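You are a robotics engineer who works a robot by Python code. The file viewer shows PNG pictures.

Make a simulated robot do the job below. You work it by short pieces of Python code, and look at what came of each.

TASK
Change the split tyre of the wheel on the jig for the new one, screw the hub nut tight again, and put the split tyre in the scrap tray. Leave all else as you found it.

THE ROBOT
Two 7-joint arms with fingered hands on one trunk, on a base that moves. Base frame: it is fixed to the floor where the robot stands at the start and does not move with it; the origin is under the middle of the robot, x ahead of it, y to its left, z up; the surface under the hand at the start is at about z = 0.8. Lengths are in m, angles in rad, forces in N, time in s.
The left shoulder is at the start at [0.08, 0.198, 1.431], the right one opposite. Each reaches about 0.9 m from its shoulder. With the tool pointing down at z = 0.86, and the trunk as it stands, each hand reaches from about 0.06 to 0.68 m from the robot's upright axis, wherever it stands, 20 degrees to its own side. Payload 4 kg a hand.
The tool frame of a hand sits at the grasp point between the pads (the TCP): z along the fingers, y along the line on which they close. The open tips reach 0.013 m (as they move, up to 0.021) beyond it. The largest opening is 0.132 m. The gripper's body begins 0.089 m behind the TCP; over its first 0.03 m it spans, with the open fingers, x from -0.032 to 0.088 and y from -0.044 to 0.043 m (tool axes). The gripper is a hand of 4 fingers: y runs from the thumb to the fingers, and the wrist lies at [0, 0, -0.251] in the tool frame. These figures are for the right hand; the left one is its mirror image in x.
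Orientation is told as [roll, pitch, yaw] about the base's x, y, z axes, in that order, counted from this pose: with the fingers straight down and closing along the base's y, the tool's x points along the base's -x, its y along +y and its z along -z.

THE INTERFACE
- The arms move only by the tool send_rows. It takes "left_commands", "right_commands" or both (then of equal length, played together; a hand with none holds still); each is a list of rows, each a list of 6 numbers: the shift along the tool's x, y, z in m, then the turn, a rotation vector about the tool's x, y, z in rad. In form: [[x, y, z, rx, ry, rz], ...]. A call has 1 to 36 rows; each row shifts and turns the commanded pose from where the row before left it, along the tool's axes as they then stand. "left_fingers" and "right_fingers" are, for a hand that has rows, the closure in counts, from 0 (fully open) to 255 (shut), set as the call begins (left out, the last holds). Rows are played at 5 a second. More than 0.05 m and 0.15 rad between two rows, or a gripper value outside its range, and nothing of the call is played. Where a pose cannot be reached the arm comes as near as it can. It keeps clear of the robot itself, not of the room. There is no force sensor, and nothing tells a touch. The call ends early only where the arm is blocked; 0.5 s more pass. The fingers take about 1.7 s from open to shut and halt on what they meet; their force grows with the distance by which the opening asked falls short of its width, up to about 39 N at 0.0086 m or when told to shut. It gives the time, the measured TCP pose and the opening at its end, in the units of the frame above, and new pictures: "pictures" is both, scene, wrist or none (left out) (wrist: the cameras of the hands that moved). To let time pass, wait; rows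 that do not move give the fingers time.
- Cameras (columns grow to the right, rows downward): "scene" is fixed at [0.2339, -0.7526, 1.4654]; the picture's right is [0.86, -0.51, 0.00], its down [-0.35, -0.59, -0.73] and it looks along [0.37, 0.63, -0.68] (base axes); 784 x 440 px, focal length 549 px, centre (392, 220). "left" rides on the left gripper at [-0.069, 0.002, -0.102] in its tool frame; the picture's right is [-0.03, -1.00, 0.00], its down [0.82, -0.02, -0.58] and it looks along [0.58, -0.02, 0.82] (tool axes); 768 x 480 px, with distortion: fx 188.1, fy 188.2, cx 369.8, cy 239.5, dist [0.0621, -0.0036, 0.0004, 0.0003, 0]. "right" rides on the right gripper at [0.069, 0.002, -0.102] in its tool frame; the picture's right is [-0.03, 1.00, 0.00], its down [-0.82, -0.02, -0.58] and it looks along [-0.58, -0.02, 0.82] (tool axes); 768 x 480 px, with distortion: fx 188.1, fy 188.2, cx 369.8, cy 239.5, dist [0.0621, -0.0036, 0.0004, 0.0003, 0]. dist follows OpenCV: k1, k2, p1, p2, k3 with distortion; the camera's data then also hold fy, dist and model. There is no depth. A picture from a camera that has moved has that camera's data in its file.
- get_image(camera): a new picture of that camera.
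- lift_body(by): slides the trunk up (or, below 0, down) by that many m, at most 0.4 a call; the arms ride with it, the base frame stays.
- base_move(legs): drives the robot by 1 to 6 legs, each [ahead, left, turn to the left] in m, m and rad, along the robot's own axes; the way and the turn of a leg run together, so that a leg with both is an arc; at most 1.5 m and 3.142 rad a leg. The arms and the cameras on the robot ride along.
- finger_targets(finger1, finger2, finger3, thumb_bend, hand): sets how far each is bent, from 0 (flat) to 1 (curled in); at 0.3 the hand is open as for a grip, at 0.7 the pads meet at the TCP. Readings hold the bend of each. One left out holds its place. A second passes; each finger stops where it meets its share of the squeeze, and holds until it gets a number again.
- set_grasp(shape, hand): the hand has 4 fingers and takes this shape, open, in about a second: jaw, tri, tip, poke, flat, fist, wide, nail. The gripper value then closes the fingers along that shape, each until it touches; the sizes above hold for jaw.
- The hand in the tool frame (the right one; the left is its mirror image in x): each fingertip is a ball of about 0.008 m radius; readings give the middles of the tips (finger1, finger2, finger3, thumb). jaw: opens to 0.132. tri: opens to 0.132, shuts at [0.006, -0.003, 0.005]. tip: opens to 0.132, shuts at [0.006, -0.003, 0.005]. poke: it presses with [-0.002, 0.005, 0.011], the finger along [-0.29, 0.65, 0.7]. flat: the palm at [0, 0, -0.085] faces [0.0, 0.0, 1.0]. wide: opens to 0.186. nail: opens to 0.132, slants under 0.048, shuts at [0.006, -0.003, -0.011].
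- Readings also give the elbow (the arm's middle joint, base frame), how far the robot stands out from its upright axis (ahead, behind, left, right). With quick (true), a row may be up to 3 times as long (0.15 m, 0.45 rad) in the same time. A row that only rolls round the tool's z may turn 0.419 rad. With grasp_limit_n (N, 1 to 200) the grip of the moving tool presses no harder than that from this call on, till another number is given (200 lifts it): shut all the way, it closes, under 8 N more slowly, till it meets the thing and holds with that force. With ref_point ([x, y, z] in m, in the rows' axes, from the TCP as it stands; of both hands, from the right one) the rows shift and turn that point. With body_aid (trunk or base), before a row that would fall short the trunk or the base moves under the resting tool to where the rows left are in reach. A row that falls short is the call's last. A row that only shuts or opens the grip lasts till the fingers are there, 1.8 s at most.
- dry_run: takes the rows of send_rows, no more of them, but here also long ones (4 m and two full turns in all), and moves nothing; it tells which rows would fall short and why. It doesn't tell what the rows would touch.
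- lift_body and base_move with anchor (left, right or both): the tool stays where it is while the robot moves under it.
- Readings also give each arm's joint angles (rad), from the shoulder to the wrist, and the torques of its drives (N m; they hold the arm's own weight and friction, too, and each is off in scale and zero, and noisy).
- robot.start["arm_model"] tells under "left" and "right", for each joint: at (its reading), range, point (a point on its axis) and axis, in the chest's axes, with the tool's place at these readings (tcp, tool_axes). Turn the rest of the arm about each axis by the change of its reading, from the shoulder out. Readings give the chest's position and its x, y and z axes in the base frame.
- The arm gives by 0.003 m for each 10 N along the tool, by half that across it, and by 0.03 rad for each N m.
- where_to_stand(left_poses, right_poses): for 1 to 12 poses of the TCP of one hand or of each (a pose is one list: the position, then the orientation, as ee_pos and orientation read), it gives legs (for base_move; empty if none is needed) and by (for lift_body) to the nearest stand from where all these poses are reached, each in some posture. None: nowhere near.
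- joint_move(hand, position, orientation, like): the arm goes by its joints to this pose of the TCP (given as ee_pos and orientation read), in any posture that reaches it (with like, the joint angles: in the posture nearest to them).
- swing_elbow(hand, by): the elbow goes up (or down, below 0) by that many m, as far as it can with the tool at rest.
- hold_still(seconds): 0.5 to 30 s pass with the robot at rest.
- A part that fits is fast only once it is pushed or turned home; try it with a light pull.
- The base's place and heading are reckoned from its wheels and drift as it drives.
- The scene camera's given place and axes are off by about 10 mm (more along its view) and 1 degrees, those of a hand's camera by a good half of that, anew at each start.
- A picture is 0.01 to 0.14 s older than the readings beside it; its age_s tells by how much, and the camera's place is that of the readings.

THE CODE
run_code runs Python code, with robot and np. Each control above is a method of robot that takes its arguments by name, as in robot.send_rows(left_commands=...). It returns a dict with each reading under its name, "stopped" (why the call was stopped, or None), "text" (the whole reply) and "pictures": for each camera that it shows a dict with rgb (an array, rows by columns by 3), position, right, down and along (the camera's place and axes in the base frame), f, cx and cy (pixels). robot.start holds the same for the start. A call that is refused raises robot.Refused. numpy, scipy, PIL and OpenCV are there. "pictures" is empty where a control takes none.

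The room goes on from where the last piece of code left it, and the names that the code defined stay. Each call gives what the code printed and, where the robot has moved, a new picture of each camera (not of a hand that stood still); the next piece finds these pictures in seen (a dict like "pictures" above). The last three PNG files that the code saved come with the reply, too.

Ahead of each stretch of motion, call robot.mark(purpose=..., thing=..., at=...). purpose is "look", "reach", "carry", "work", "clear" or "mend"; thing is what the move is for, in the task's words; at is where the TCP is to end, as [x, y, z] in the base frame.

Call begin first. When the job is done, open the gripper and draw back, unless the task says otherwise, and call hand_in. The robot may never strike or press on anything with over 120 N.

Request:
begin()

```text
The code runs in /workdir/runs/start0.
time: 0.0
left_ee_pos: [0.3774, 0.0953, 1.026]
left_orientation: [0.0, 0.002, -0.002]
left_finger_gap: 0.1317
left_shape: jaw
left_bend: [0.3, 0.3, 0.3, 0.3]
left_fingertips: [[-0.0175, 0.0738, 0.0054], [0.0186, 0.074, 0.0048], [0.0185, -0.0743, 0.0053], [-0.0173, -0.0743, 0.0056]]
left_joint angles: [-0.332, -0.648, 1.239, 1.428, 1.974, 2.721, -2.405]
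left_joint torques: [2.29, 4.01, 10.93, 4.88, 0.08, -0.09, -0.04]
left_elbow: [0.103, 0.1912, 1.1772]
right_ee_pos: [0.3629, -0.281, 0.9766]
right_orientation: [0.0, -0.001, -0.001]
right_finger_gap: 0.1319
right_shape: jaw
right_bend: [0.3, 0.3, 0.3, 0.3]
right_fingertips: [[0.0177, 0.0739, 0.0038], [-0.0183, 0.0739, 0.0052], [-0.018, -0.0743, 0.0045], [0.0183, -0.0739, 0.0046]]
right_joint angles: [0.286, -0.696, 1.119, 1.482, 0.941, -2.443, -0.916]
right_joint torques: [-0.16, 5.23, 11.11, 6.08, 0.04, 0.08, -0.04]
right_elbow: [0.0754, -0.1969, 1.1657]
trunk travel left (down, up): [-0.84, 0.0]
robot x, y, heading: [0.0011, 0.0069, 0.001]
stands out: [0.471, 0.275, 0.3, 0.364]
chest position: [0.0005, -0.0007, 1.4311]
chest axes: [[1.0, 0.0, -0.001], [0.0, 1.0, 0.0003], [0.001, -0.0003, 1.0]]
at 0 s; pictures: scene, right, left
```

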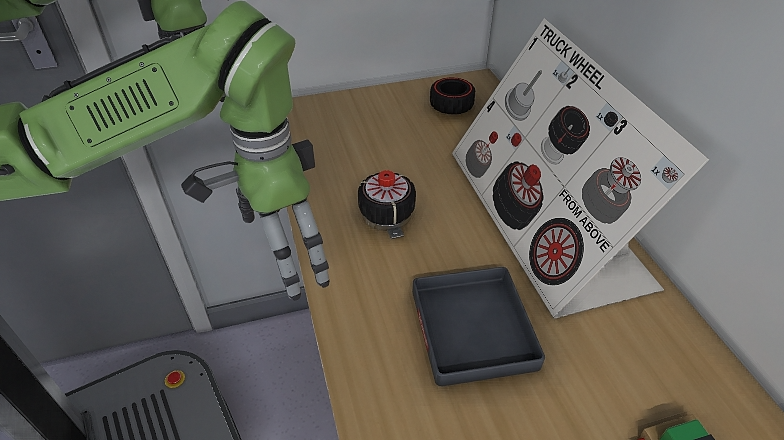

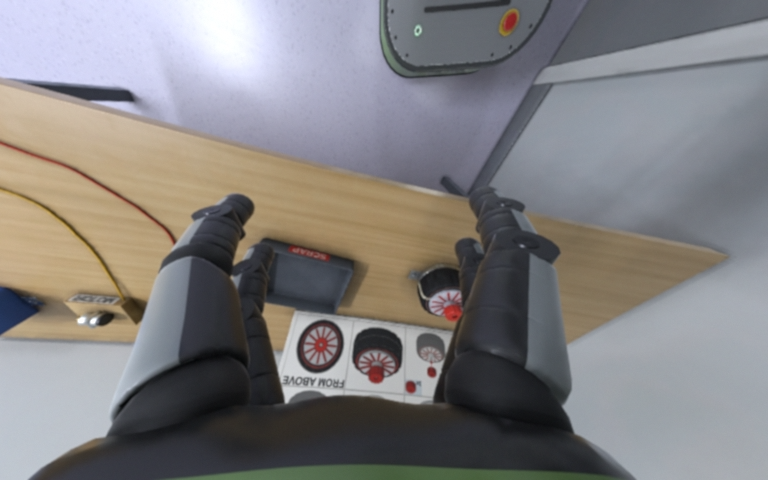

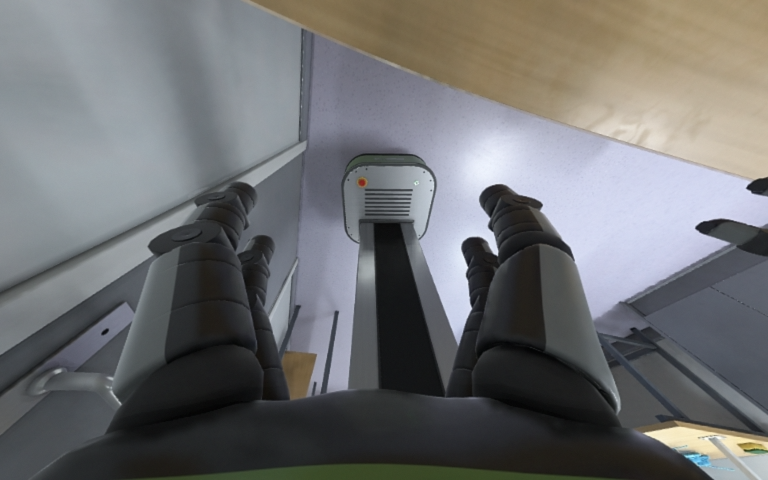

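```python
from PIL import Image
import cv2, json
S=robot.start
print(S.keys())
for k,v in S['pictures'].items():
    print(k,{a:b for a,b in v.items() if a!='rgb'})
print(S['arm_model'])
sc=S['pictures']['scene']['rgb']
def crop(img,x0,y0,x1,y1,s,name):
    im=Image.fromarray(img[y0:y1,x0:x1]).resize(((x1-x0)*s,(y1-y0)*s),Image.LANCZOS); im.save(name)
crop(sc,440,10,720,330,4,'board.png')
crop(sc,340,150,440,250,9,'wheel.png')
crop(sc,410,60,500,130,9,'tyre.png')
```

```text
dict_keys(['stopped', 'text', 'time', 'left_ee_pos', 'left_orientation', 'left_finger_gap', 'left_shape', 'left_bend', 'left_fingertips', 'left_joint angles', 'left_joint torques', 'left_elbow', 'right_ee_pos', 'right_orientation', 'right_finger_gap', 'right_shape', 'right_bend', 'right_fingertips', 'right_joint angles', 'right_joint torques', 'right_elbow', 'trunk travel left (down, up)', 'robot x, y, heading', 'stands out', 'chest position', 'chest axes', 'pictures', 'arm_model'])
scene {'position': array([ 0.2339, -0.7526,  1.4654]), 'right': array([ 0.8579, -0.5138,  0.    ]), 'down': array([-0.3519, -0.5875, -0.7288]), 'along': array([ 0.3745,  0.6252, -0.6848]), 'f': 549.1, 'cx': 392.0, 'cy': 220.0, 'age_s': 0.041}
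right {'position': array([ 0.2964, -0.2787,  1.0797]), 'right': array([ 2.630e-02,  9.997e-01, -5.000e-04]), 'down': array([ 0.8163, -0.0211,  0.5774]), 'along': array([ 0.5771, -0.0156, -0.8165]), 'f': 188.1, 'cx': 369.8, 'cy': 239.5, 'fy': 188.2, 'dist': array([ 0.0621, -0.0036,  0.0004,  0.0003,  0.    ]), 'model': 'radial', 'age_s': 0.035}
left {'position': array([0.4466, 0.0972, 1.128 ]), 'right': array([ 2.700e-02, -9.997e-01,  3.000e-04]), 'down': array([-0.8156, -0.0218,  0.5781]), 'along': array([-0.5779, -0.016 , -0.816 ]), 'f': 188.1, 'cx': 369.8, 'cy': 239.5, 'fy': 188.2, 'dist': array([ 0.0621, -0.0036,  0.0004,  0.0003,  0.    ]), 'model': 'radial', 'age_s': 0.052}
{'left': {'at': [-0.33231, -0.64787, 1.23988, 1.42838, 1.97484, 2.72132, -2.40559], 'range': [[-1.8675, 1.8675], [-1.15192, 2.16421], [-0.45379, 1.65806], [0.03491, 2.56563], [-2.86234, 2.86234], [-2.86234, 2.86234], [-3.00197, 3.00197]], 'point': [[0.0784, 0.198, 0.1002], [0.0785, 0.198, 0.0002], [-0.0171, 0.231, -0.1339], [0.0999, 0.1906, -0.253], [0.1978, 0.1568, -0.2429], [0.3743, 0.0959, -0.1525], [0.3744, 0.0958, -0.2225]], 'axis': [[-0.001, 0.0003, 1.0], [-0.3262, -0.9453, 0.0], [-0.3262, -0.9453, 0.0], [-0.3262, -0.9453, 0.0], [-0.8509, 0.2936, -0.4356], [-0.6424, 0.5817, 0.4989], [-0.0009, 0.0012, 1.0]], 'slides': [False, False, False, False, False, False, False], 'tcp': [0.3746, 0.0956, -0.4039], 'tool_axes': [[-1.0, -0.0003, -0.0009], [-0.0003, 1.0, -0.0012], [0.0009, -0.0012, -1.0]]}, 'right': {'at': [0.28571, -0.69726, 1.11788, 1.48109, 0.94056, -2.44294, -0.91543], 'range': [[-1.8675, 1.8675], [-1.15192, 2.16421], [-0.45379, 1.65806], [0.03491, 2.56563], [-2.86234, 2.86234], [-2.86234, 2.86234], [-3.00197, 3.00197]], 'point': [[0.0784, -0.1971, 0.1003], [0.0785, -0.1971, 0.0003], [-0.0248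, -0.1667, -0.1286], [0.0727, -0.1954, -0.2671], [0.1726, -0.2247, -0.2693], [0.3607, -0.28, -0.2016], [0.3609, -0.2801, -0.2716]], 'axis': [[0.001, -0.0003, -1.0], [-0.2818, -0.9595, 0.0], [-0.2818, -0.9595, 0.0], [-0.2818, -0.9595, 0.0], [0.9071, -0.2664, 0.326], [0.5287, -0.6872, -0.4983], [0.0019, -0.0013, -1.0]], 'slides': [False, False, False, False, False, False, False], 'tcp': [0.3612, -0.2803, -0.453], 'tool_axes': [[-1.0, -0.0001, -0.0019], [-0.0001, 1.0, -0.0013], [0.0019, -0.0013, -1.0]]}}
at 0 s; pictures: board.png, wheel.png, tyre.png
```

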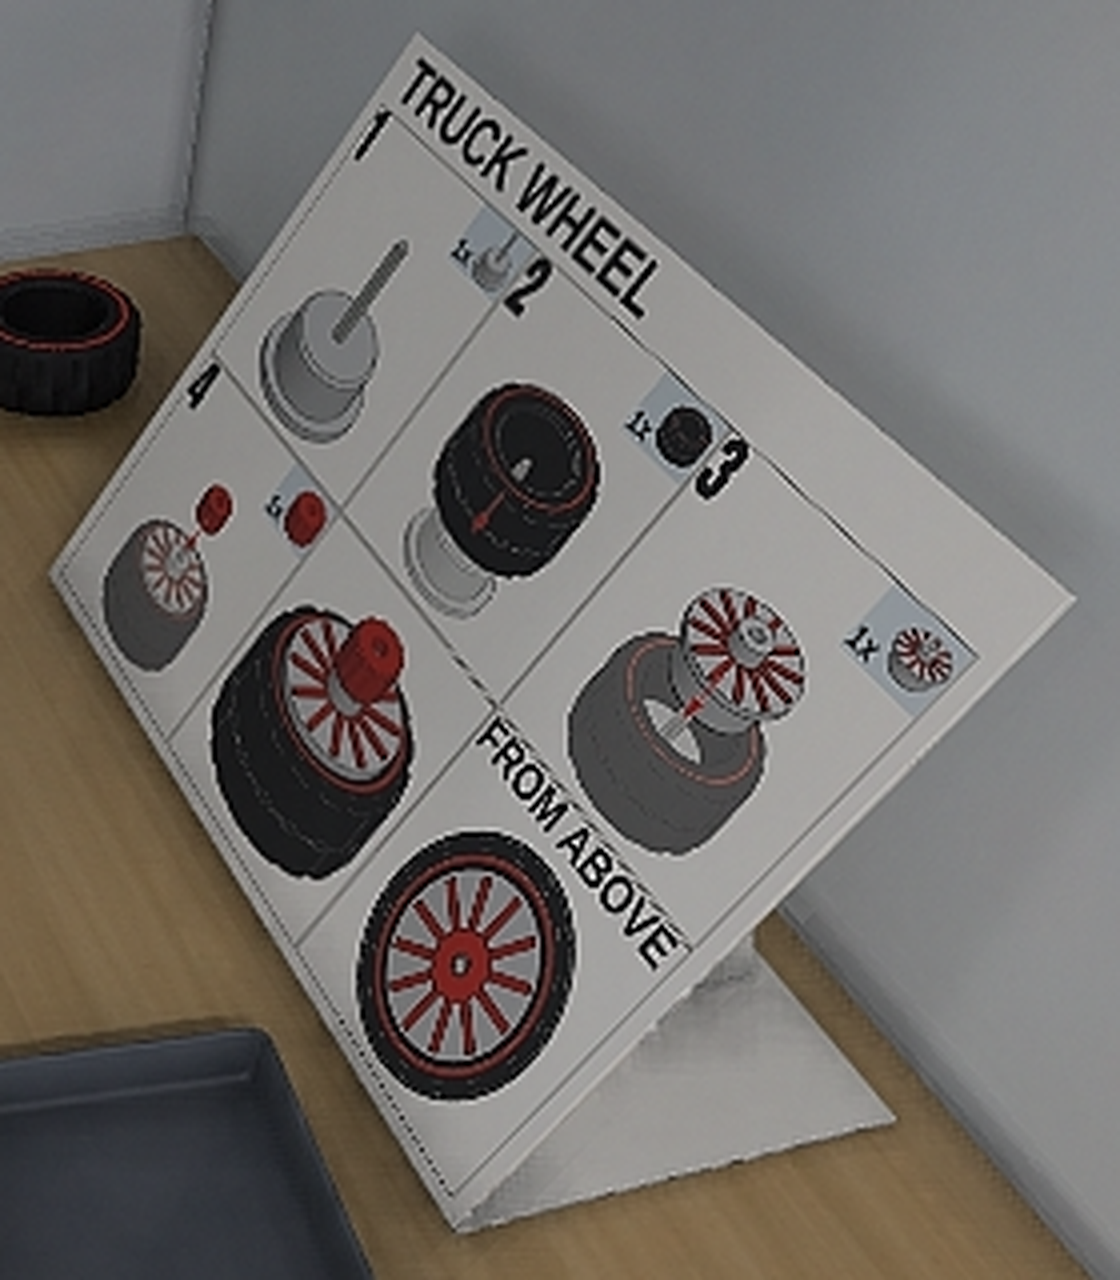

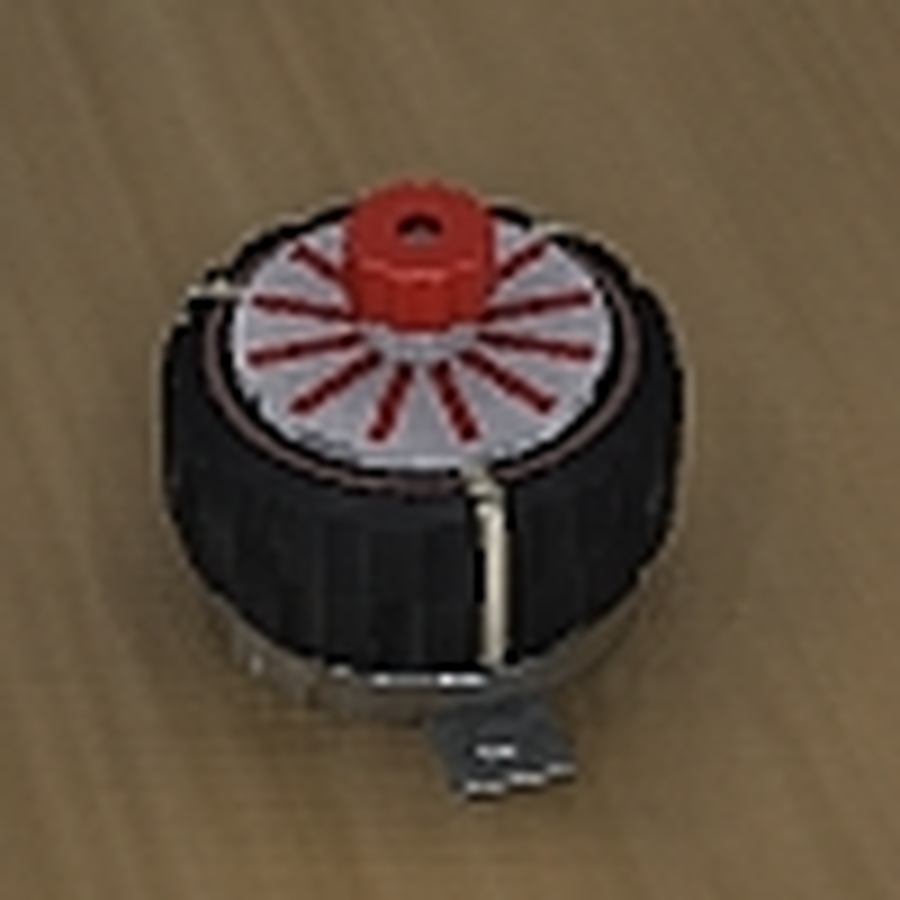

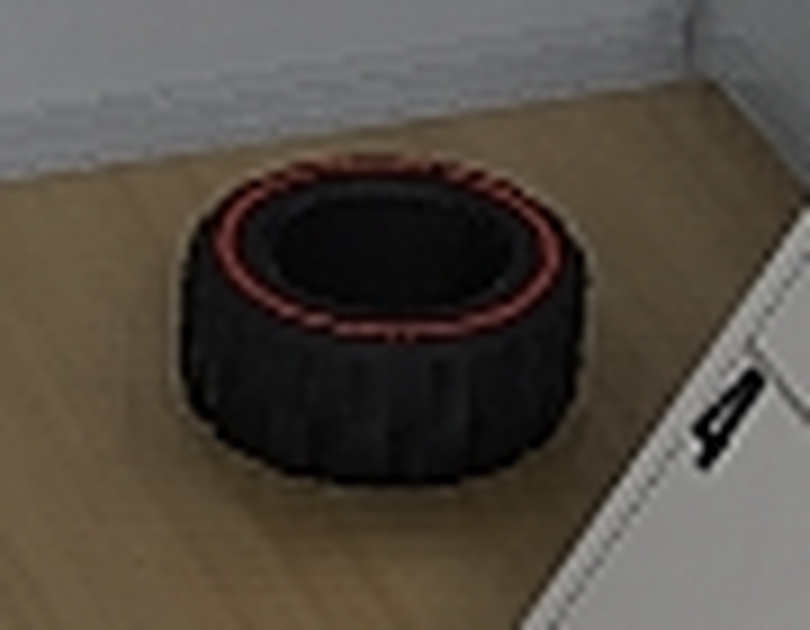

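```python
def ray(c,u,v):
    if 'dist' in c:
        K=np.array([[c['f'],0,c['cx']],[0,c['fy'],c['cy']],[0,0,1]])
        p=cv2.undistortPointsIter(np.array([[[u,v]]],float),K,np.array(c['dist']),None,None,(3,100,1e-9))[0,0]
    else: p=[(u-c['cx'])/c['f'],(v-c['cy'])/c['f']]
    d=p[0]*np.array(c['right'])+p[1]*np.array(c['down'])+np.array(c['along'])
    return np.array(c['position']),d/np.linalg.norm(d)
def onz(c,u,v,z):
    o,d=ray(c,u,v); return o+d*(z-o[2])/d[2]
def proj(c,P):
    P=np.atleast_2d(np.array(P,float))-c['position']
    x=P@c['right'];y=P@c['down'];z=P@c['along']
    x=x/z;y=y/z
    if 'dist' in c:
        k1,k2,p1,p2,k3=c['dist'];r2=x*x+y*y
        f=1+k1*r2+k2*r2*r2+k3*r2**3
        x,y=x*f+2*p1*x*y+p2*(r2+2*x*x),y*f+p1*(r2+2*y*y)+2*p2*x*y
    return np.c_[c['f']*x+c['cx'],c.get('fy',c['f'])*y+c['cy']]
def tri(obs):
    A=np.zeros((3,3));b=np.zeros(3)
    rs=[ray(*o) for o in obs]
    for o,d in rs:
        M=np.eye(3)-np.outer(d,d);A+=M;b+=M@o
    P=np.linalg.solve(A,b)
    return P,[np.linalg.norm(np.cross(P-o,d)) for o,d in rs]
P0=S['pictures']
crop(P0['right']['rgb'],400,250,480,340,10,'rw.png')
crop(P0['right']['rgb'],230,220,490,420,5,'rw2.png')
cs=P0['scene']
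for z in (0.8,):
    for n,(u,v) in dict(jigtab=(395.5,235),tyre_front=(452,114),trayFL=(413,283),trayFR=(437,386),trayBR=(543,368),trayBL=(506,272),boardL=(453,153),boardR=(554,317),boardBack=(663,290),edge1=(293,207),edge2=(337,438),corner=(488,69),cornerL=(292,96)).items():
        print(n,onz(cs,u,v,z).round(3))
```

```text
jigtab [ 0.584 -0.181  0.8  ]
tyre_front [0.89  0.082 0.8  ]
trayFL [ 0.552 -0.287  0.8  ]
trayFR [ 0.483 -0.455  0.8  ]
trayBR [ 0.623 -0.507  0.8  ]
trayBL [ 0.692 -0.344  0.8  ]
boardL [ 0.806 -0.038  0.8  ]
boardR [ 0.696 -0.45   0.8  ]
boardBack [ 0.878 -0.499  0.8  ]
edge1 [ 0.461 -0.023  0.8  ]
edge2 [ 0.336 -0.45   0.8  ]
corner [1.087 0.205 0.8  ]
cornerL [0.615 0.336 0.8  ]
at 0 s; pictures: rw.png, rw2.png
```

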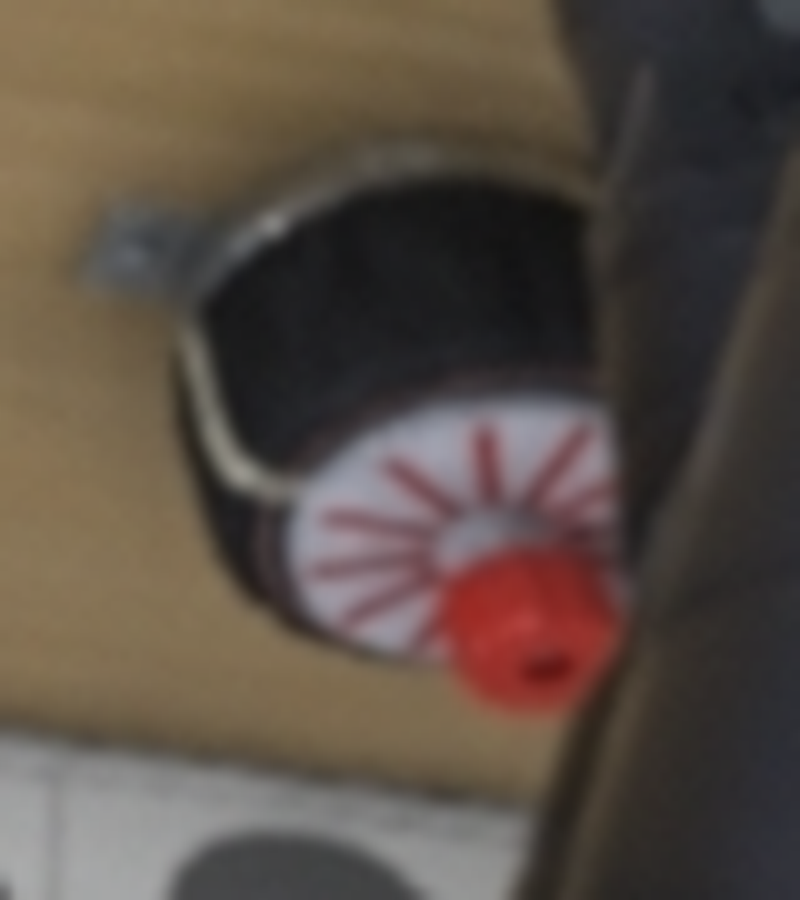

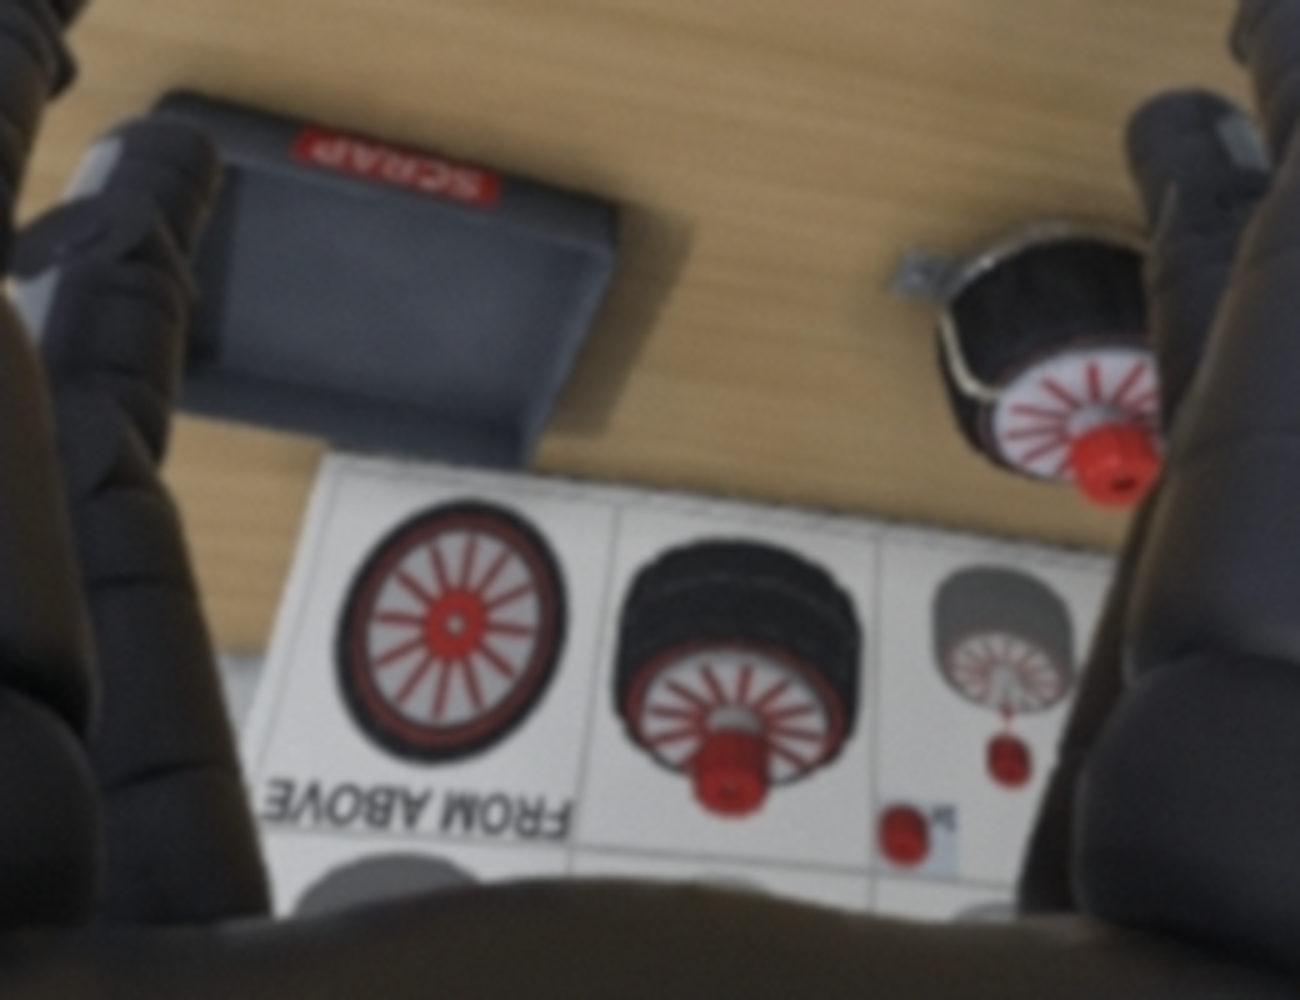

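```python
cr=P0['right']
print('nut top',tri([(cs,340+420/9-.5,150+228/9-.5),(cr,400+54.6-.5,250+66.6-.5)]))
print('tab',tri([(cs,340+497/9-.5,150+748/9-.5),(cr,400+14.0-.5,250+25-.5)]))
print('split top',tri([(cs,340+475/9-.5,150+472/9-.5),(cr,400+29.5-.5,250+49.2-.5)]))
print('board L/R',tri([(cs,440+458/4-.5,10+1232/4-.5),(cr,230+325/5-.5,220+453/5-.5)]))
for n,(u,v,z) in dict(tyreTop=(410+388/9-.5,60+245/9-.5,0.845)).items(): print(n,onz(cs,u,v,z))
# diam
P=onz(cs,387,197,0.84); d=(P-cs['position'])@cs['along']; print(P,d,'tyre dia',(686-162)/9*d/549,'rim',(612-232)/9*d/549,'nut',(495-345)/9*(d-.03)/549)
P=onz(cs,452.6,93,0.82); d=(P-cs['position'])@cs['along']; print(P,d,'tyre dia',(588-180)/9*d/549,'hole',(515-270)/9*d/549)
```

```text
nut top (array([ 0.58804527, -0.14377188,  0.89766542]), [np.float64(0.005671691734360195), np.float64(0.005671691734360167)])
tab (array([ 0.56995262, -0.19836176,  0.82107448]), [np.float64(0.004850343119530746), np.float64(0.004850343119530738)])
split top (array([ 0.5770344 , -0.18012619,  0.87170131]), [np.float64(0.004987420748744051), np.float64(0.004987420748743893)])
board L/R (array([ 0.68062833, -0.46066248,  0.8162266 ]), [np.float64(0.0035329351330434466), np.float64(0.003532935133043405)])
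tyreTop [0.91134984 0.1159797  0.845     ]
[ 0.59849571 -0.12699539  0.84      ] 0.9559430165381814 tyre dia 0.1013791015312704 rim 0.07351919576695182 nut 0.028109988358779037
[0.92222232 0.12801204 0.82      ] 1.2503052768808665 tyre dia 0.10324318011888152 hole 0.06199651747334795
at 0 s; pictures: none, as the robot has not moved
```

```python
cl=P0['left']
print('estop',tri([(cs,175,378),(cl,362,182),(cr,510,21)]))
for n,(u,v) in dict(legfoot=(445,180),legfoot2=(465,195),rleg=(132,95),wall1=(470,190),wall2=(535,85)).items(): print(n,onz(cr,u,v,0.0).round(3))
for n,(u,v) in dict(bf=(390,154),bl=(343,190),br=(437,190)).items(): print(n,onz(cl,u,v,0.22).round(3))
for n,(u,v) in dict(w1=(303,40),w2=(301,140),w3=(297,260)).items(): print(n,onz(cl,u,v,0.0).round(3))
for n,(u,v) in dict(e1=(10,80),e2=(250,147),e3=(440,190),e4=(728,256),e5=(570,342)).items(): print(n,onz(cr,u,v,0.81).round(3))
for n,(u,v) in dict(e1=(250,2),e2=(450,85),e3=(750,178)).items(): print(n,onz(cl,u,v,0.81).round(3))
print(robot.where_to_stand(left_poses=[[0.92,0.125,0.83,0,0,-0.3],[0.92,0.125,0.95,0,0,-0.3],[0.595,-0.135,0.85,0,0,-0.3],[0.595,-0.135,0.97,0,0,-0.3]],right_poses=[[0.595,-0.135,0.85,0,0,-0.3],[0.595,-0.135,0.97,0,0,-0.3],[0.585,-0.4,0.84,0,0,-0.3]])['text'])
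Image.fromarray(cr['rgb']).resize((1536,960),Image.LANCZOS).save('r.png')
Image.fromarray(cs['rgb']).resize((1568,880),Image.LANCZOS).save('s.png')
```

```text
estop (array([0.14680949, 0.12447386, 0.26078573]), [np.float64(0.008653936888711961), np.float64(0.009688401423794435), np.float64(0.011240269627613321)])
legfoot [0.657 0.138 0.   ]
legfoot2 [0.751 0.273 0.   ]
rleg [ 0.275 -1.298  0.   ]
wall1 [0.722 0.293 0.   ]
wall2 [0.273 0.424 0.   ]
bf [0.27  0.002 0.22 ]
bl [0.101 0.221 0.22 ]
br [ 0.112 -0.244  0.22 ]
w1 [0.63  0.373 0.   ]
w2 [0.279 0.454 0.   ]
w3 [-0.565  0.643  0.   ]
e1 [ 0.283 -0.638  0.81 ]
e2 [ 0.339 -0.432  0.81 ]
e3 [ 0.401 -0.179  0.81 ]
e4 [0.534 0.294 0.81 ]
e5 [0.82  0.218 0.81 ]
e1 [0.521 0.224 0.81 ]
e2 [ 0.465 -0.005  0.81 ]
e3 [ 0.349 -0.472  0.81 ]
legs: [[0.375, 0.0, 0.0], [0.0, 0.0, -0.262]]
by: -0.1
at 0 s; pictures: scene, r.png, s.png
```

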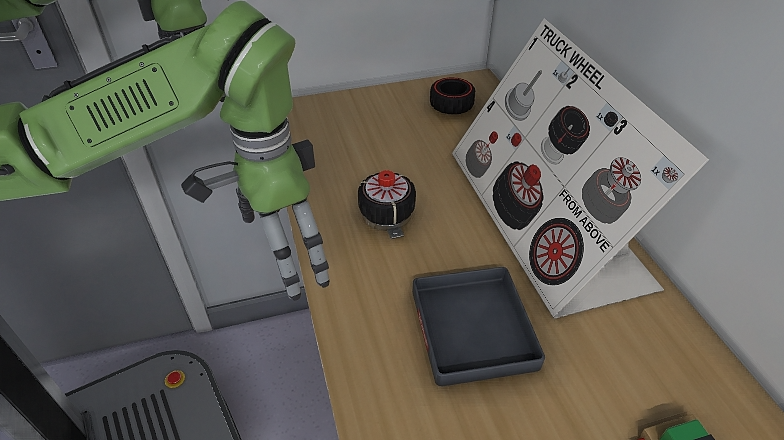

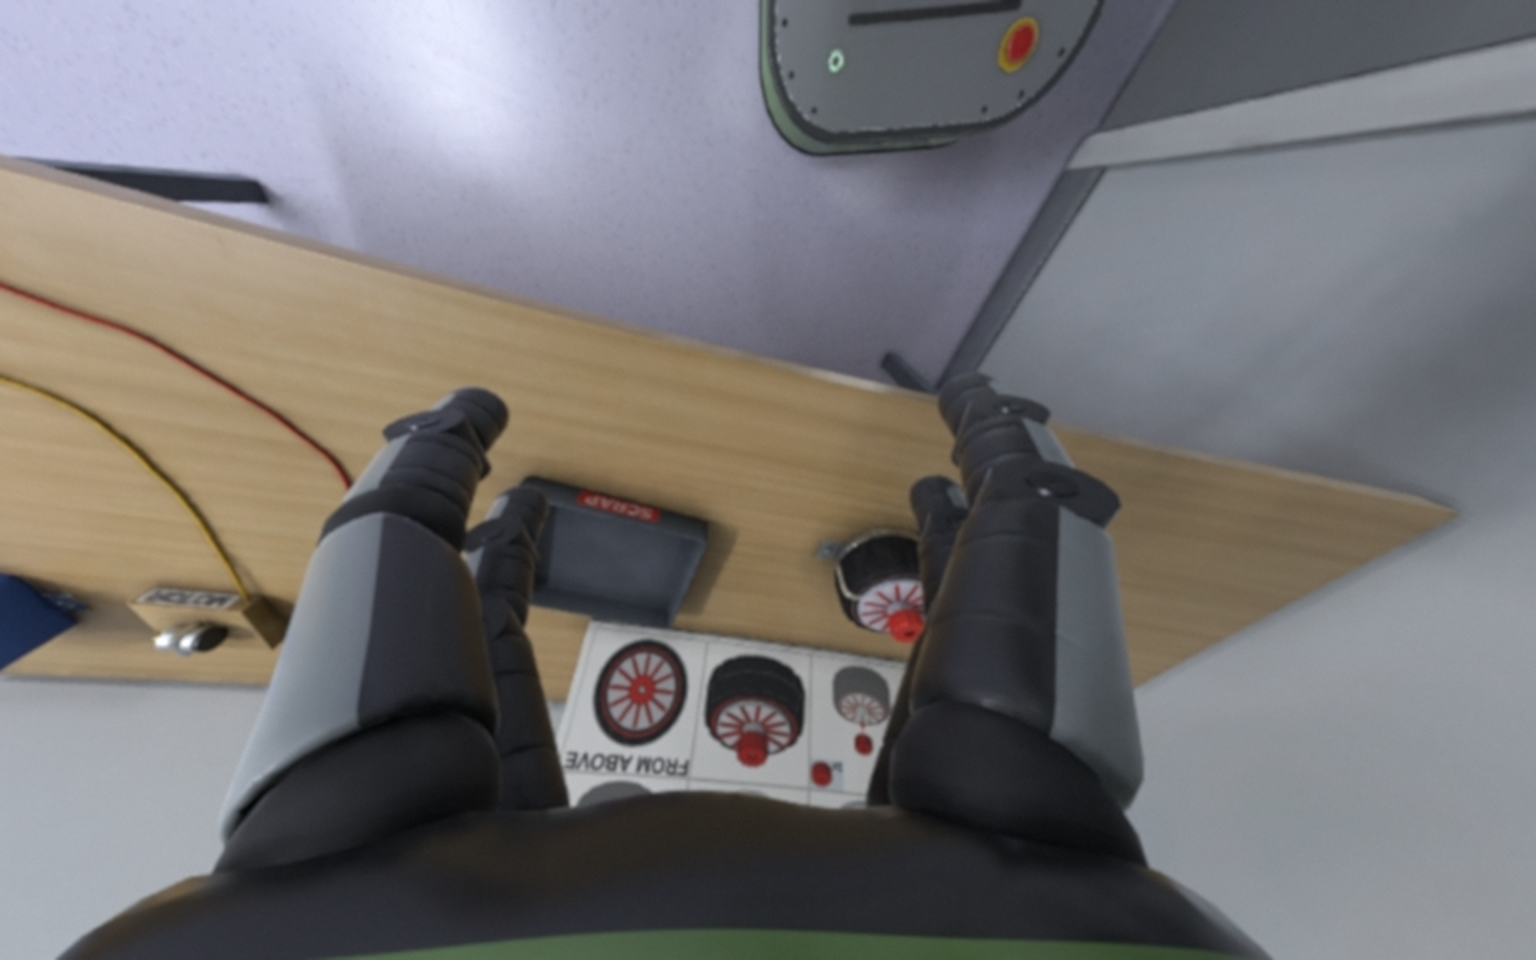

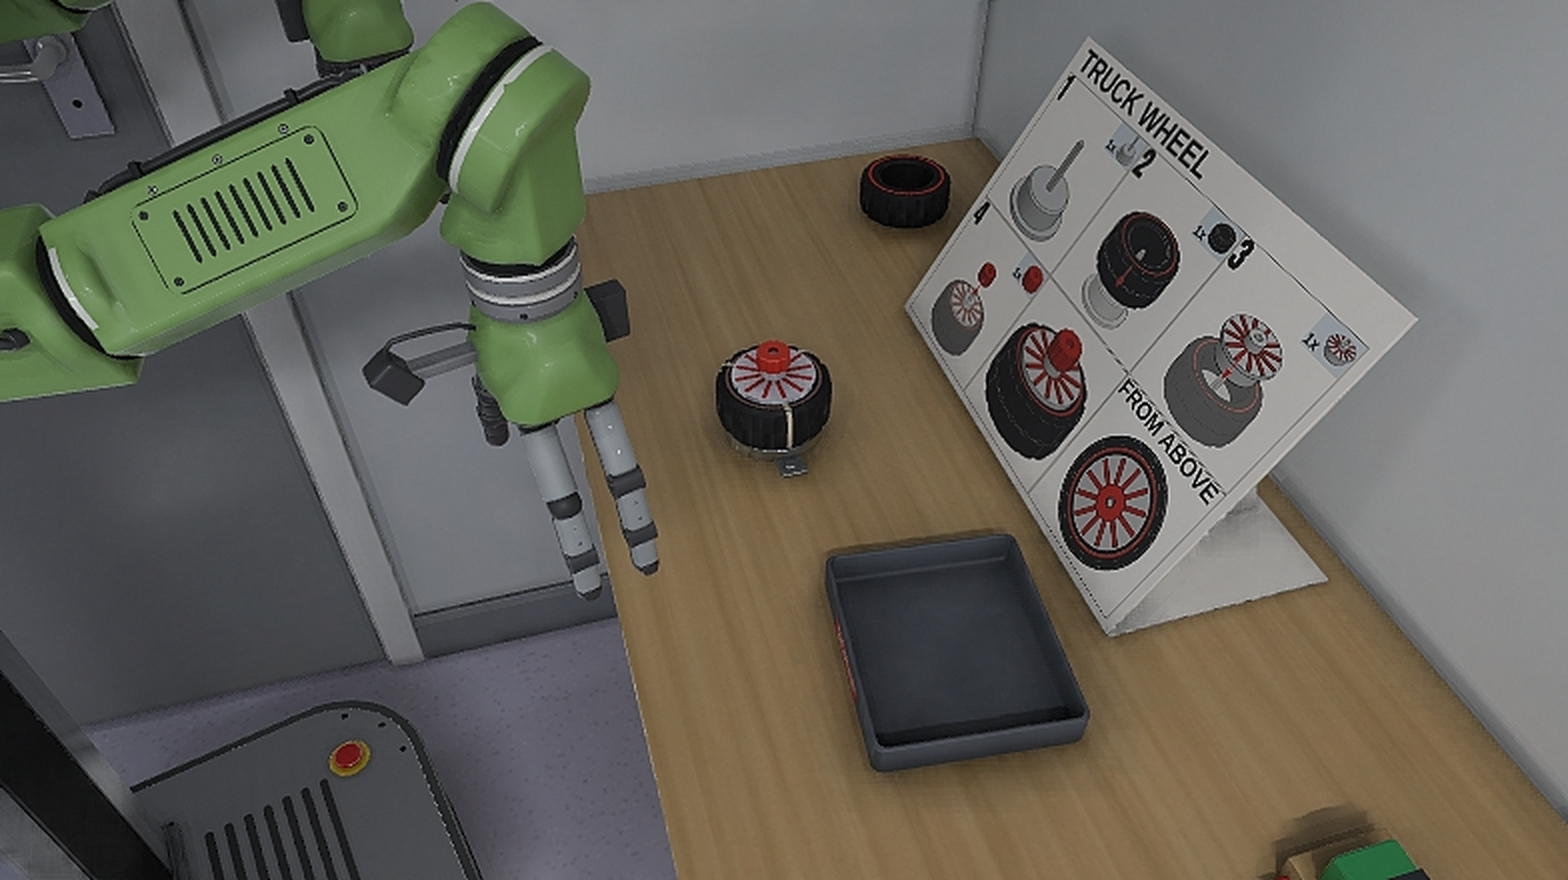

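```python
from scipy.spatial.transform import Rotation as Ro
from scipy.optimize import least_squares
AM=S['arm_model']
def fk(h,q,full=False):
    m=AM[h];R=np.eye(3);t=np.zeros(3);pts=[]
    for i in range(7):
        a=np.array(m['axis'][i]);a/=np.linalg.norm(a);p=np.array(m['point'][i])
        pts.append(R@p+t)
        Ri=Ro.from_rotvec(a*(q[i]-m['at'][i])).as_matrix()
        t=t+R@(p-Ri@p);R=R@Ri
    P=R@np.array(m['tcp'])+t;Rt=R@np.array(m['tool_axes']).T
    return (P,Rt,pts) if full else (P,Rt)
R0=np.diag([-1.,1,-1])
def ori2R(o): return Ro.from_euler('xyz',o).as_matrix()@R0
def R2ori(R): return Ro.from_matrix(R@R0.T).as_euler('xyz')
def ik(h,P,R,q0):
    rg=np.array(AM[h]['range']);q0=np.clip(q0,rg[:,0]+.021,rg[:,1]-.021)
    def f(q):
        p,r=fk(h,q);return np.r_[p-P,0.3*Ro.from_matrix(r@R.T).as_rotvec(),1e-3*(q-q0)]
    s=least_squares(f,q0,bounds=(rg[:,0]+.02,rg[:,1]-.02));return s.x,np.linalg.norm(s.fun[:6])
np.set_printoptions(precision=4,suppress=True,linewidth=160)
for lift in (0,-0.1,-0.15,-0.2):
  print('lift',lift)
  for h,n,P in [('left','tyre',(0.646,0.315,0.83)),('left','tyre up',(0.646,0.315,0.9)),('left','wheel',(0.40,-0.02,0.85)),('left','wheel up',(0.40,-0.02,0.97)),('right','wheel',(0.40,-0.02,0.85)),('right','wheel up',(0.40,-0.02,0.99)),('right','tray',(0.46,-0.28,0.83))]:
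    q,e=ik(h,np.array(P)-[0,0,1.431+lift],ori2R([0,0,0]),np.array(AM[h]['at']))
    print(h,n,q.round(2),round(e,4),fk(h,q,True)[2][3]+[0,0,1.431+lift])
```

```text
lift 0
left tyre [ 0.2   1.02 -0.21  0.33  2.78  1.28 -2.13] 0.0244 [0.3616 0.2564 1.2528]
left tyre up [ 0.2   0.95 -0.03  0.41  2.67  1.58 -2.24] 0.0001 [0.3644 0.2569 1.2601]
left wheel [-0.6  -0.16  0.65  1.1   2.52  1.93 -1.6 ] 0.0 [0.1471 0.1515 1.1336]
left wheel up [-0.6  -0.24  0.87  1.28  2.19  2.46 -1.93] 0.0 [0.152  0.1483 1.1538]
right wheel [-0.5  -0.29  0.77  1.09  0.61 -1.91 -0.45] 0.0 [ 0.1329 -0.1674  1.138 ]
right wheel up [-0.5  -0.47  1.23  1.12  0.91 -2.39 -0.16] 0.0 [ 0.1356 -0.1658  1.1842]
right tray [ 0.21 -0.14  0.63  1.03  0.58 -1.84 -1.21] 0.0 [ 0.1642 -0.2157  1.1338]
lift -0.1
left tyre [ 0.2   0.8   0.16  0.5   2.59  1.77 -2.32] 0.0001 [0.3523 0.2544 1.1485]
left tyre up [ 0.2   0.69  0.38  0.61  2.44  2.07 -2.48] 0.0 [0.3451 0.2529 1.1533]
left wheel [-0.6  -0.23  0.83  1.26  2.26  2.36 -1.86] 0.0 [0.1494 0.15   1.0491]
left wheel up [-0.6  -0.36  1.34  1.07  1.86  2.84 -2.25] 0.0 [0.1627 0.1409 1.1109]
right wheel [-0.5  -0.42  1.07  1.16  0.82 -2.27 -0.25] 0.0 [ 0.1328 -0.1674  1.0658]
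right wheel up [-0.5  -0.56  1.64  0.94  1.17 -2.72  0.1 ] 0.0 [ 0.1455 -0.1603  1.1415]
right tray [ 0.21 -0.26  0.88  1.16  0.79 -2.23 -0.99] 0.0 [ 0.161  -0.2151  1.053 ]
lift -0.15
left tyre [ 0.2   0.71  0.33  0.59  2.48  1.99 -2.43] 0.0 [0.3456 0.253  1.0998]
left tyre up [ 0.2   0.68  0.48  0.64  2.33  2.26 -2.59] 0.0 [0.3469 0.2533 1.117 ]
left wheel [-0.6  -0.25  0.95  1.28  2.07  2.61 -2.05] 0.0 [0.1564 0.1453 1.0135]
left wheel up [-0.6  -0.41  1.64  0.84  1.86  2.84 -2.25] 0.0054 [0.1636 0.1403 1.1043]
right wheel [-0.5  -0.49  1.27  1.1   0.93 -2.42 -0.14] 0.0 [ 0.1364 -0.1654  1.0395]
right wheel up [-0.5  -0.53  1.64  1.    1.28 -2.84  0.21] 0.0282 [ 0.1505 -0.1576  1.0939]
right tray [ 0.21 -0.3   1.03  1.16  0.93 -2.42 -0.86] 0.0 [ 0.1658 -0.2161  1.0199]
lift -0.2
left tyre [ 0.2   0.68  0.44  0.63  2.37  2.19 -2.54] 0.0 [0.3457 0.253  1.0607]
left tyre up [ 0.2   0.7   0.57  0.63  2.2   2.44 -2.71] 0.0 [0.3517 0.2543 1.0872]
left wheel [-0.6  -0.31  1.2   1.17  1.89  2.82 -2.23] 0.0 [0.1621 0.1413 0.9928]
left wheel up [-0.6  -0.36  1.64  0.85  1.86  2.84 -2.25] 0.0419 [0.1711 0.1353 1.0598]
right wheel [-0.5  -0.55  1.51  0.99  1.02 -2.55 -0.05] 0.0 [ 0.1401 -0.1633  1.0219]
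right wheel up [-0.5  -0.51  1.64  1.06  1.28 -2.84  0.21] 0.0647 [ 0.1536 -0.1559  1.0455]
right tray [ 0.21 -0.35  1.25  1.08  1.05 -2.59 -0.73] 0.0 [ 0.1715 -0.2173  0.9963]
at 0 s; pictures: none, as the robot has not moved
```

```python
robot.mark(purpose="reach",thing="hub nut of the wheel on the jig",at=[0.503,-0.395,0.907])
r=robot.base_move(legs=[[0.228,0.0,-0.262]])
print(r['text'])
r=robot.lift_body(by=-0.07)
print(r['text'])
```

```text
time: 2.5
left_ee_pos: [0.6029, -0.0339, 1.0257]
left_orientation: [0.001, 0.003, -0.261]
left_finger_gap: 0.1317
left_shape: jaw
left_bend: [0.3, 0.3, 0.3, 0.3]
left_fingertips: [[-0.0175, 0.0738, 0.0054], [0.0186, 0.074, 0.0048], [0.0185, -0.0743, 0.0053], [-0.0173, -0.0743, 0.0056]]
left_joint angles: [-0.332, -0.648, 1.243, 1.424, 1.974, 2.723, -2.407]
left_joint torques: [1.62, 3.69, 11.19, 5.31, -0.08, 0.0, -0.03]
left_elbow: [0.3605, 0.1316, 1.1797]
right_ee_pos: [0.4935, -0.3936, 0.9758]
right_orientation: [-0.001, 0.003, -0.262]
right_finger_gap: 0.1319
right_shape: jaw
right_bend: [0.3, 0.3, 0.3, 0.3]
right_fingertips: [[0.0177, 0.0739, 0.0038], [-0.0183, 0.0739, 0.0052], [-0.018, -0.0743, 0.0045], [0.0183, -0.0739, 0.0046]]
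right_joint angles: [0.284, -0.696, 1.121, 1.478, 0.942, -2.445, -0.913]
right_joint torques: [-0.07, 4.97, 10.9, 6.73, -0.01, 0.0, -0.11]
right_elbow: [0.2376, -0.2379, 1.1633]
trunk travel left (down, up): [-0.84, 0.0]
robot x, y, heading: [0.2184, -0.0276, -0.264]
stands out: [0.473, 0.275, 0.3, 0.364]
chest position: [0.2174, -0.0297, 1.4309]
chest axes: [[0.9658, -0.2594, -0.0027], [0.2594, 0.9658, 0.0004], [0.0025, -0.0011, 1.0]]
time: 3.9
left_ee_pos: [0.6014, -0.0344, 0.9564]
left_orientation: [0.001, 0.001, -0.261]
left_finger_gap: 0.1317
left_shape: jaw
left_bend: [0.3, 0.3, 0.3, 0.3]
left_fingertips: [[-0.0175, 0.0738, 0.0054], [0.0186, 0.074, 0.0048], [0.0185, -0.0743, 0.0053], [-0.0173, -0.0743, 0.0056]]
left_joint angles: [-0.333, -0.642, 1.227, 1.435, 1.974, 2.723, -2.405]
left_joint torques: [1.91, 4.69, 10.63, 5.03, 0.1, -0.22, -0.03]
left_elbow: [0.3581, 0.1282, 1.108]
right_ee_pos: [0.4931, -0.3931, 0.9071]
right_orientation: [-0.001, 0.002, -0.262]
right_finger_gap: 0.1319
right_shape: jaw
right_bend: [0.3, 0.3, 0.3, 0.3]
right_fingertips: [[0.0177, 0.0739, 0.0038], [-0.0183, 0.0739, 0.0052], [-0.018, -0.0743, 0.0045], [0.0183, -0.0739, 0.0046]]
right_joint angles: [0.284, -0.682, 1.094, 1.492, 0.946, -2.45, -0.909]
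right_joint torques: [0.13, 6.01, 10.98, 5.95, -0.13, 0.12, -0.05]
right_elbow: [0.2339, -0.2382, 1.092]
trunk travel left (down, up): [-0.77, 0.07]
robot x, y, heading: [0.2182, -0.0276, -0.264]
stands out: [0.471, 0.275, 0.3, 0.364]
chest position: [0.2155, -0.0287, 1.3624]
chest axes: [[0.9658, -0.2593, -0.001], [0.2593, 0.9658, 0.0003], [0.0009, -0.0005, 1.0]]
at 4 s; pictures: scene, right, left
```

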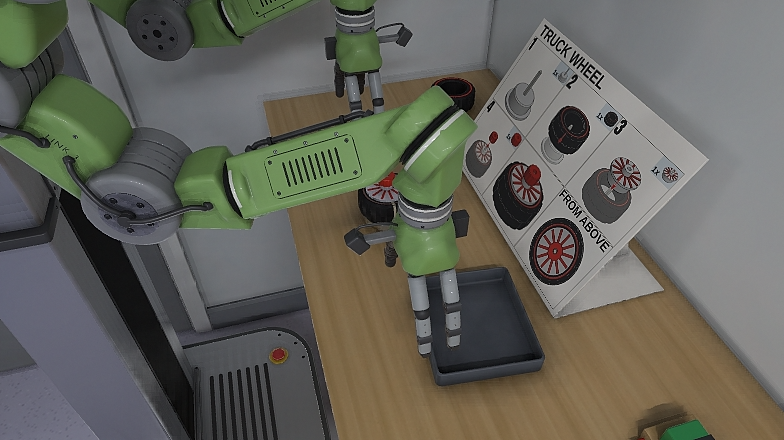

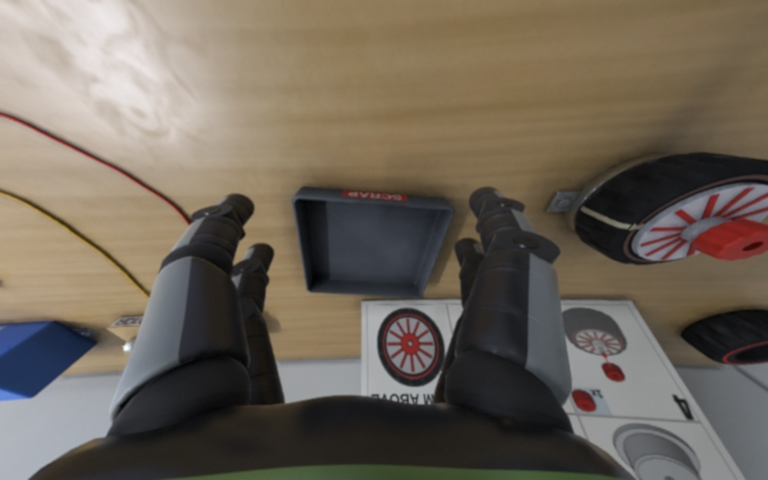

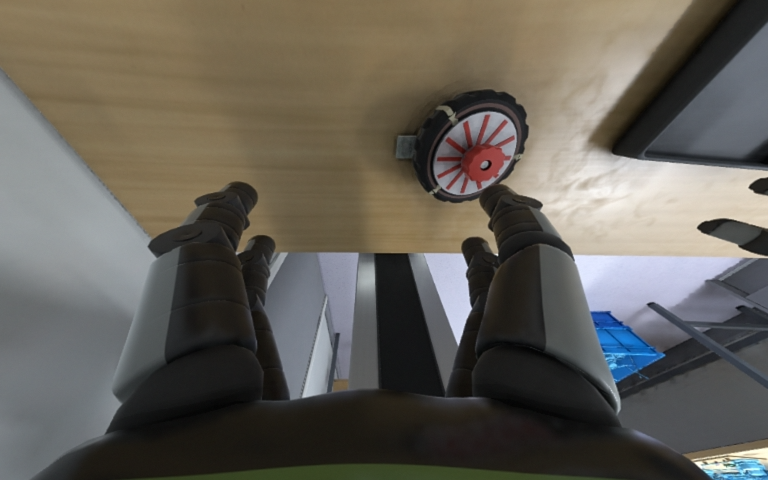

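```python
P1=dict(seen)
crop(P1['left']['rgb'],385,80,545,215,7,'a.png')
crop(P1['right']['rgb'],535,140,768,280,6,'b.png')
crop(P1['right']['rgb'],660,290,768,380,8,'c.png')
for k in P1: print(k,P1[k]['position'])
```

```text
scene [ 0.2339 -0.7526  1.4654]
right [ 0.4274 -0.3724  1.01  ]
left [ 0.6701 -0.0496  1.059 ]
at 4 s; pictures: a.png, b.png, c.png
```

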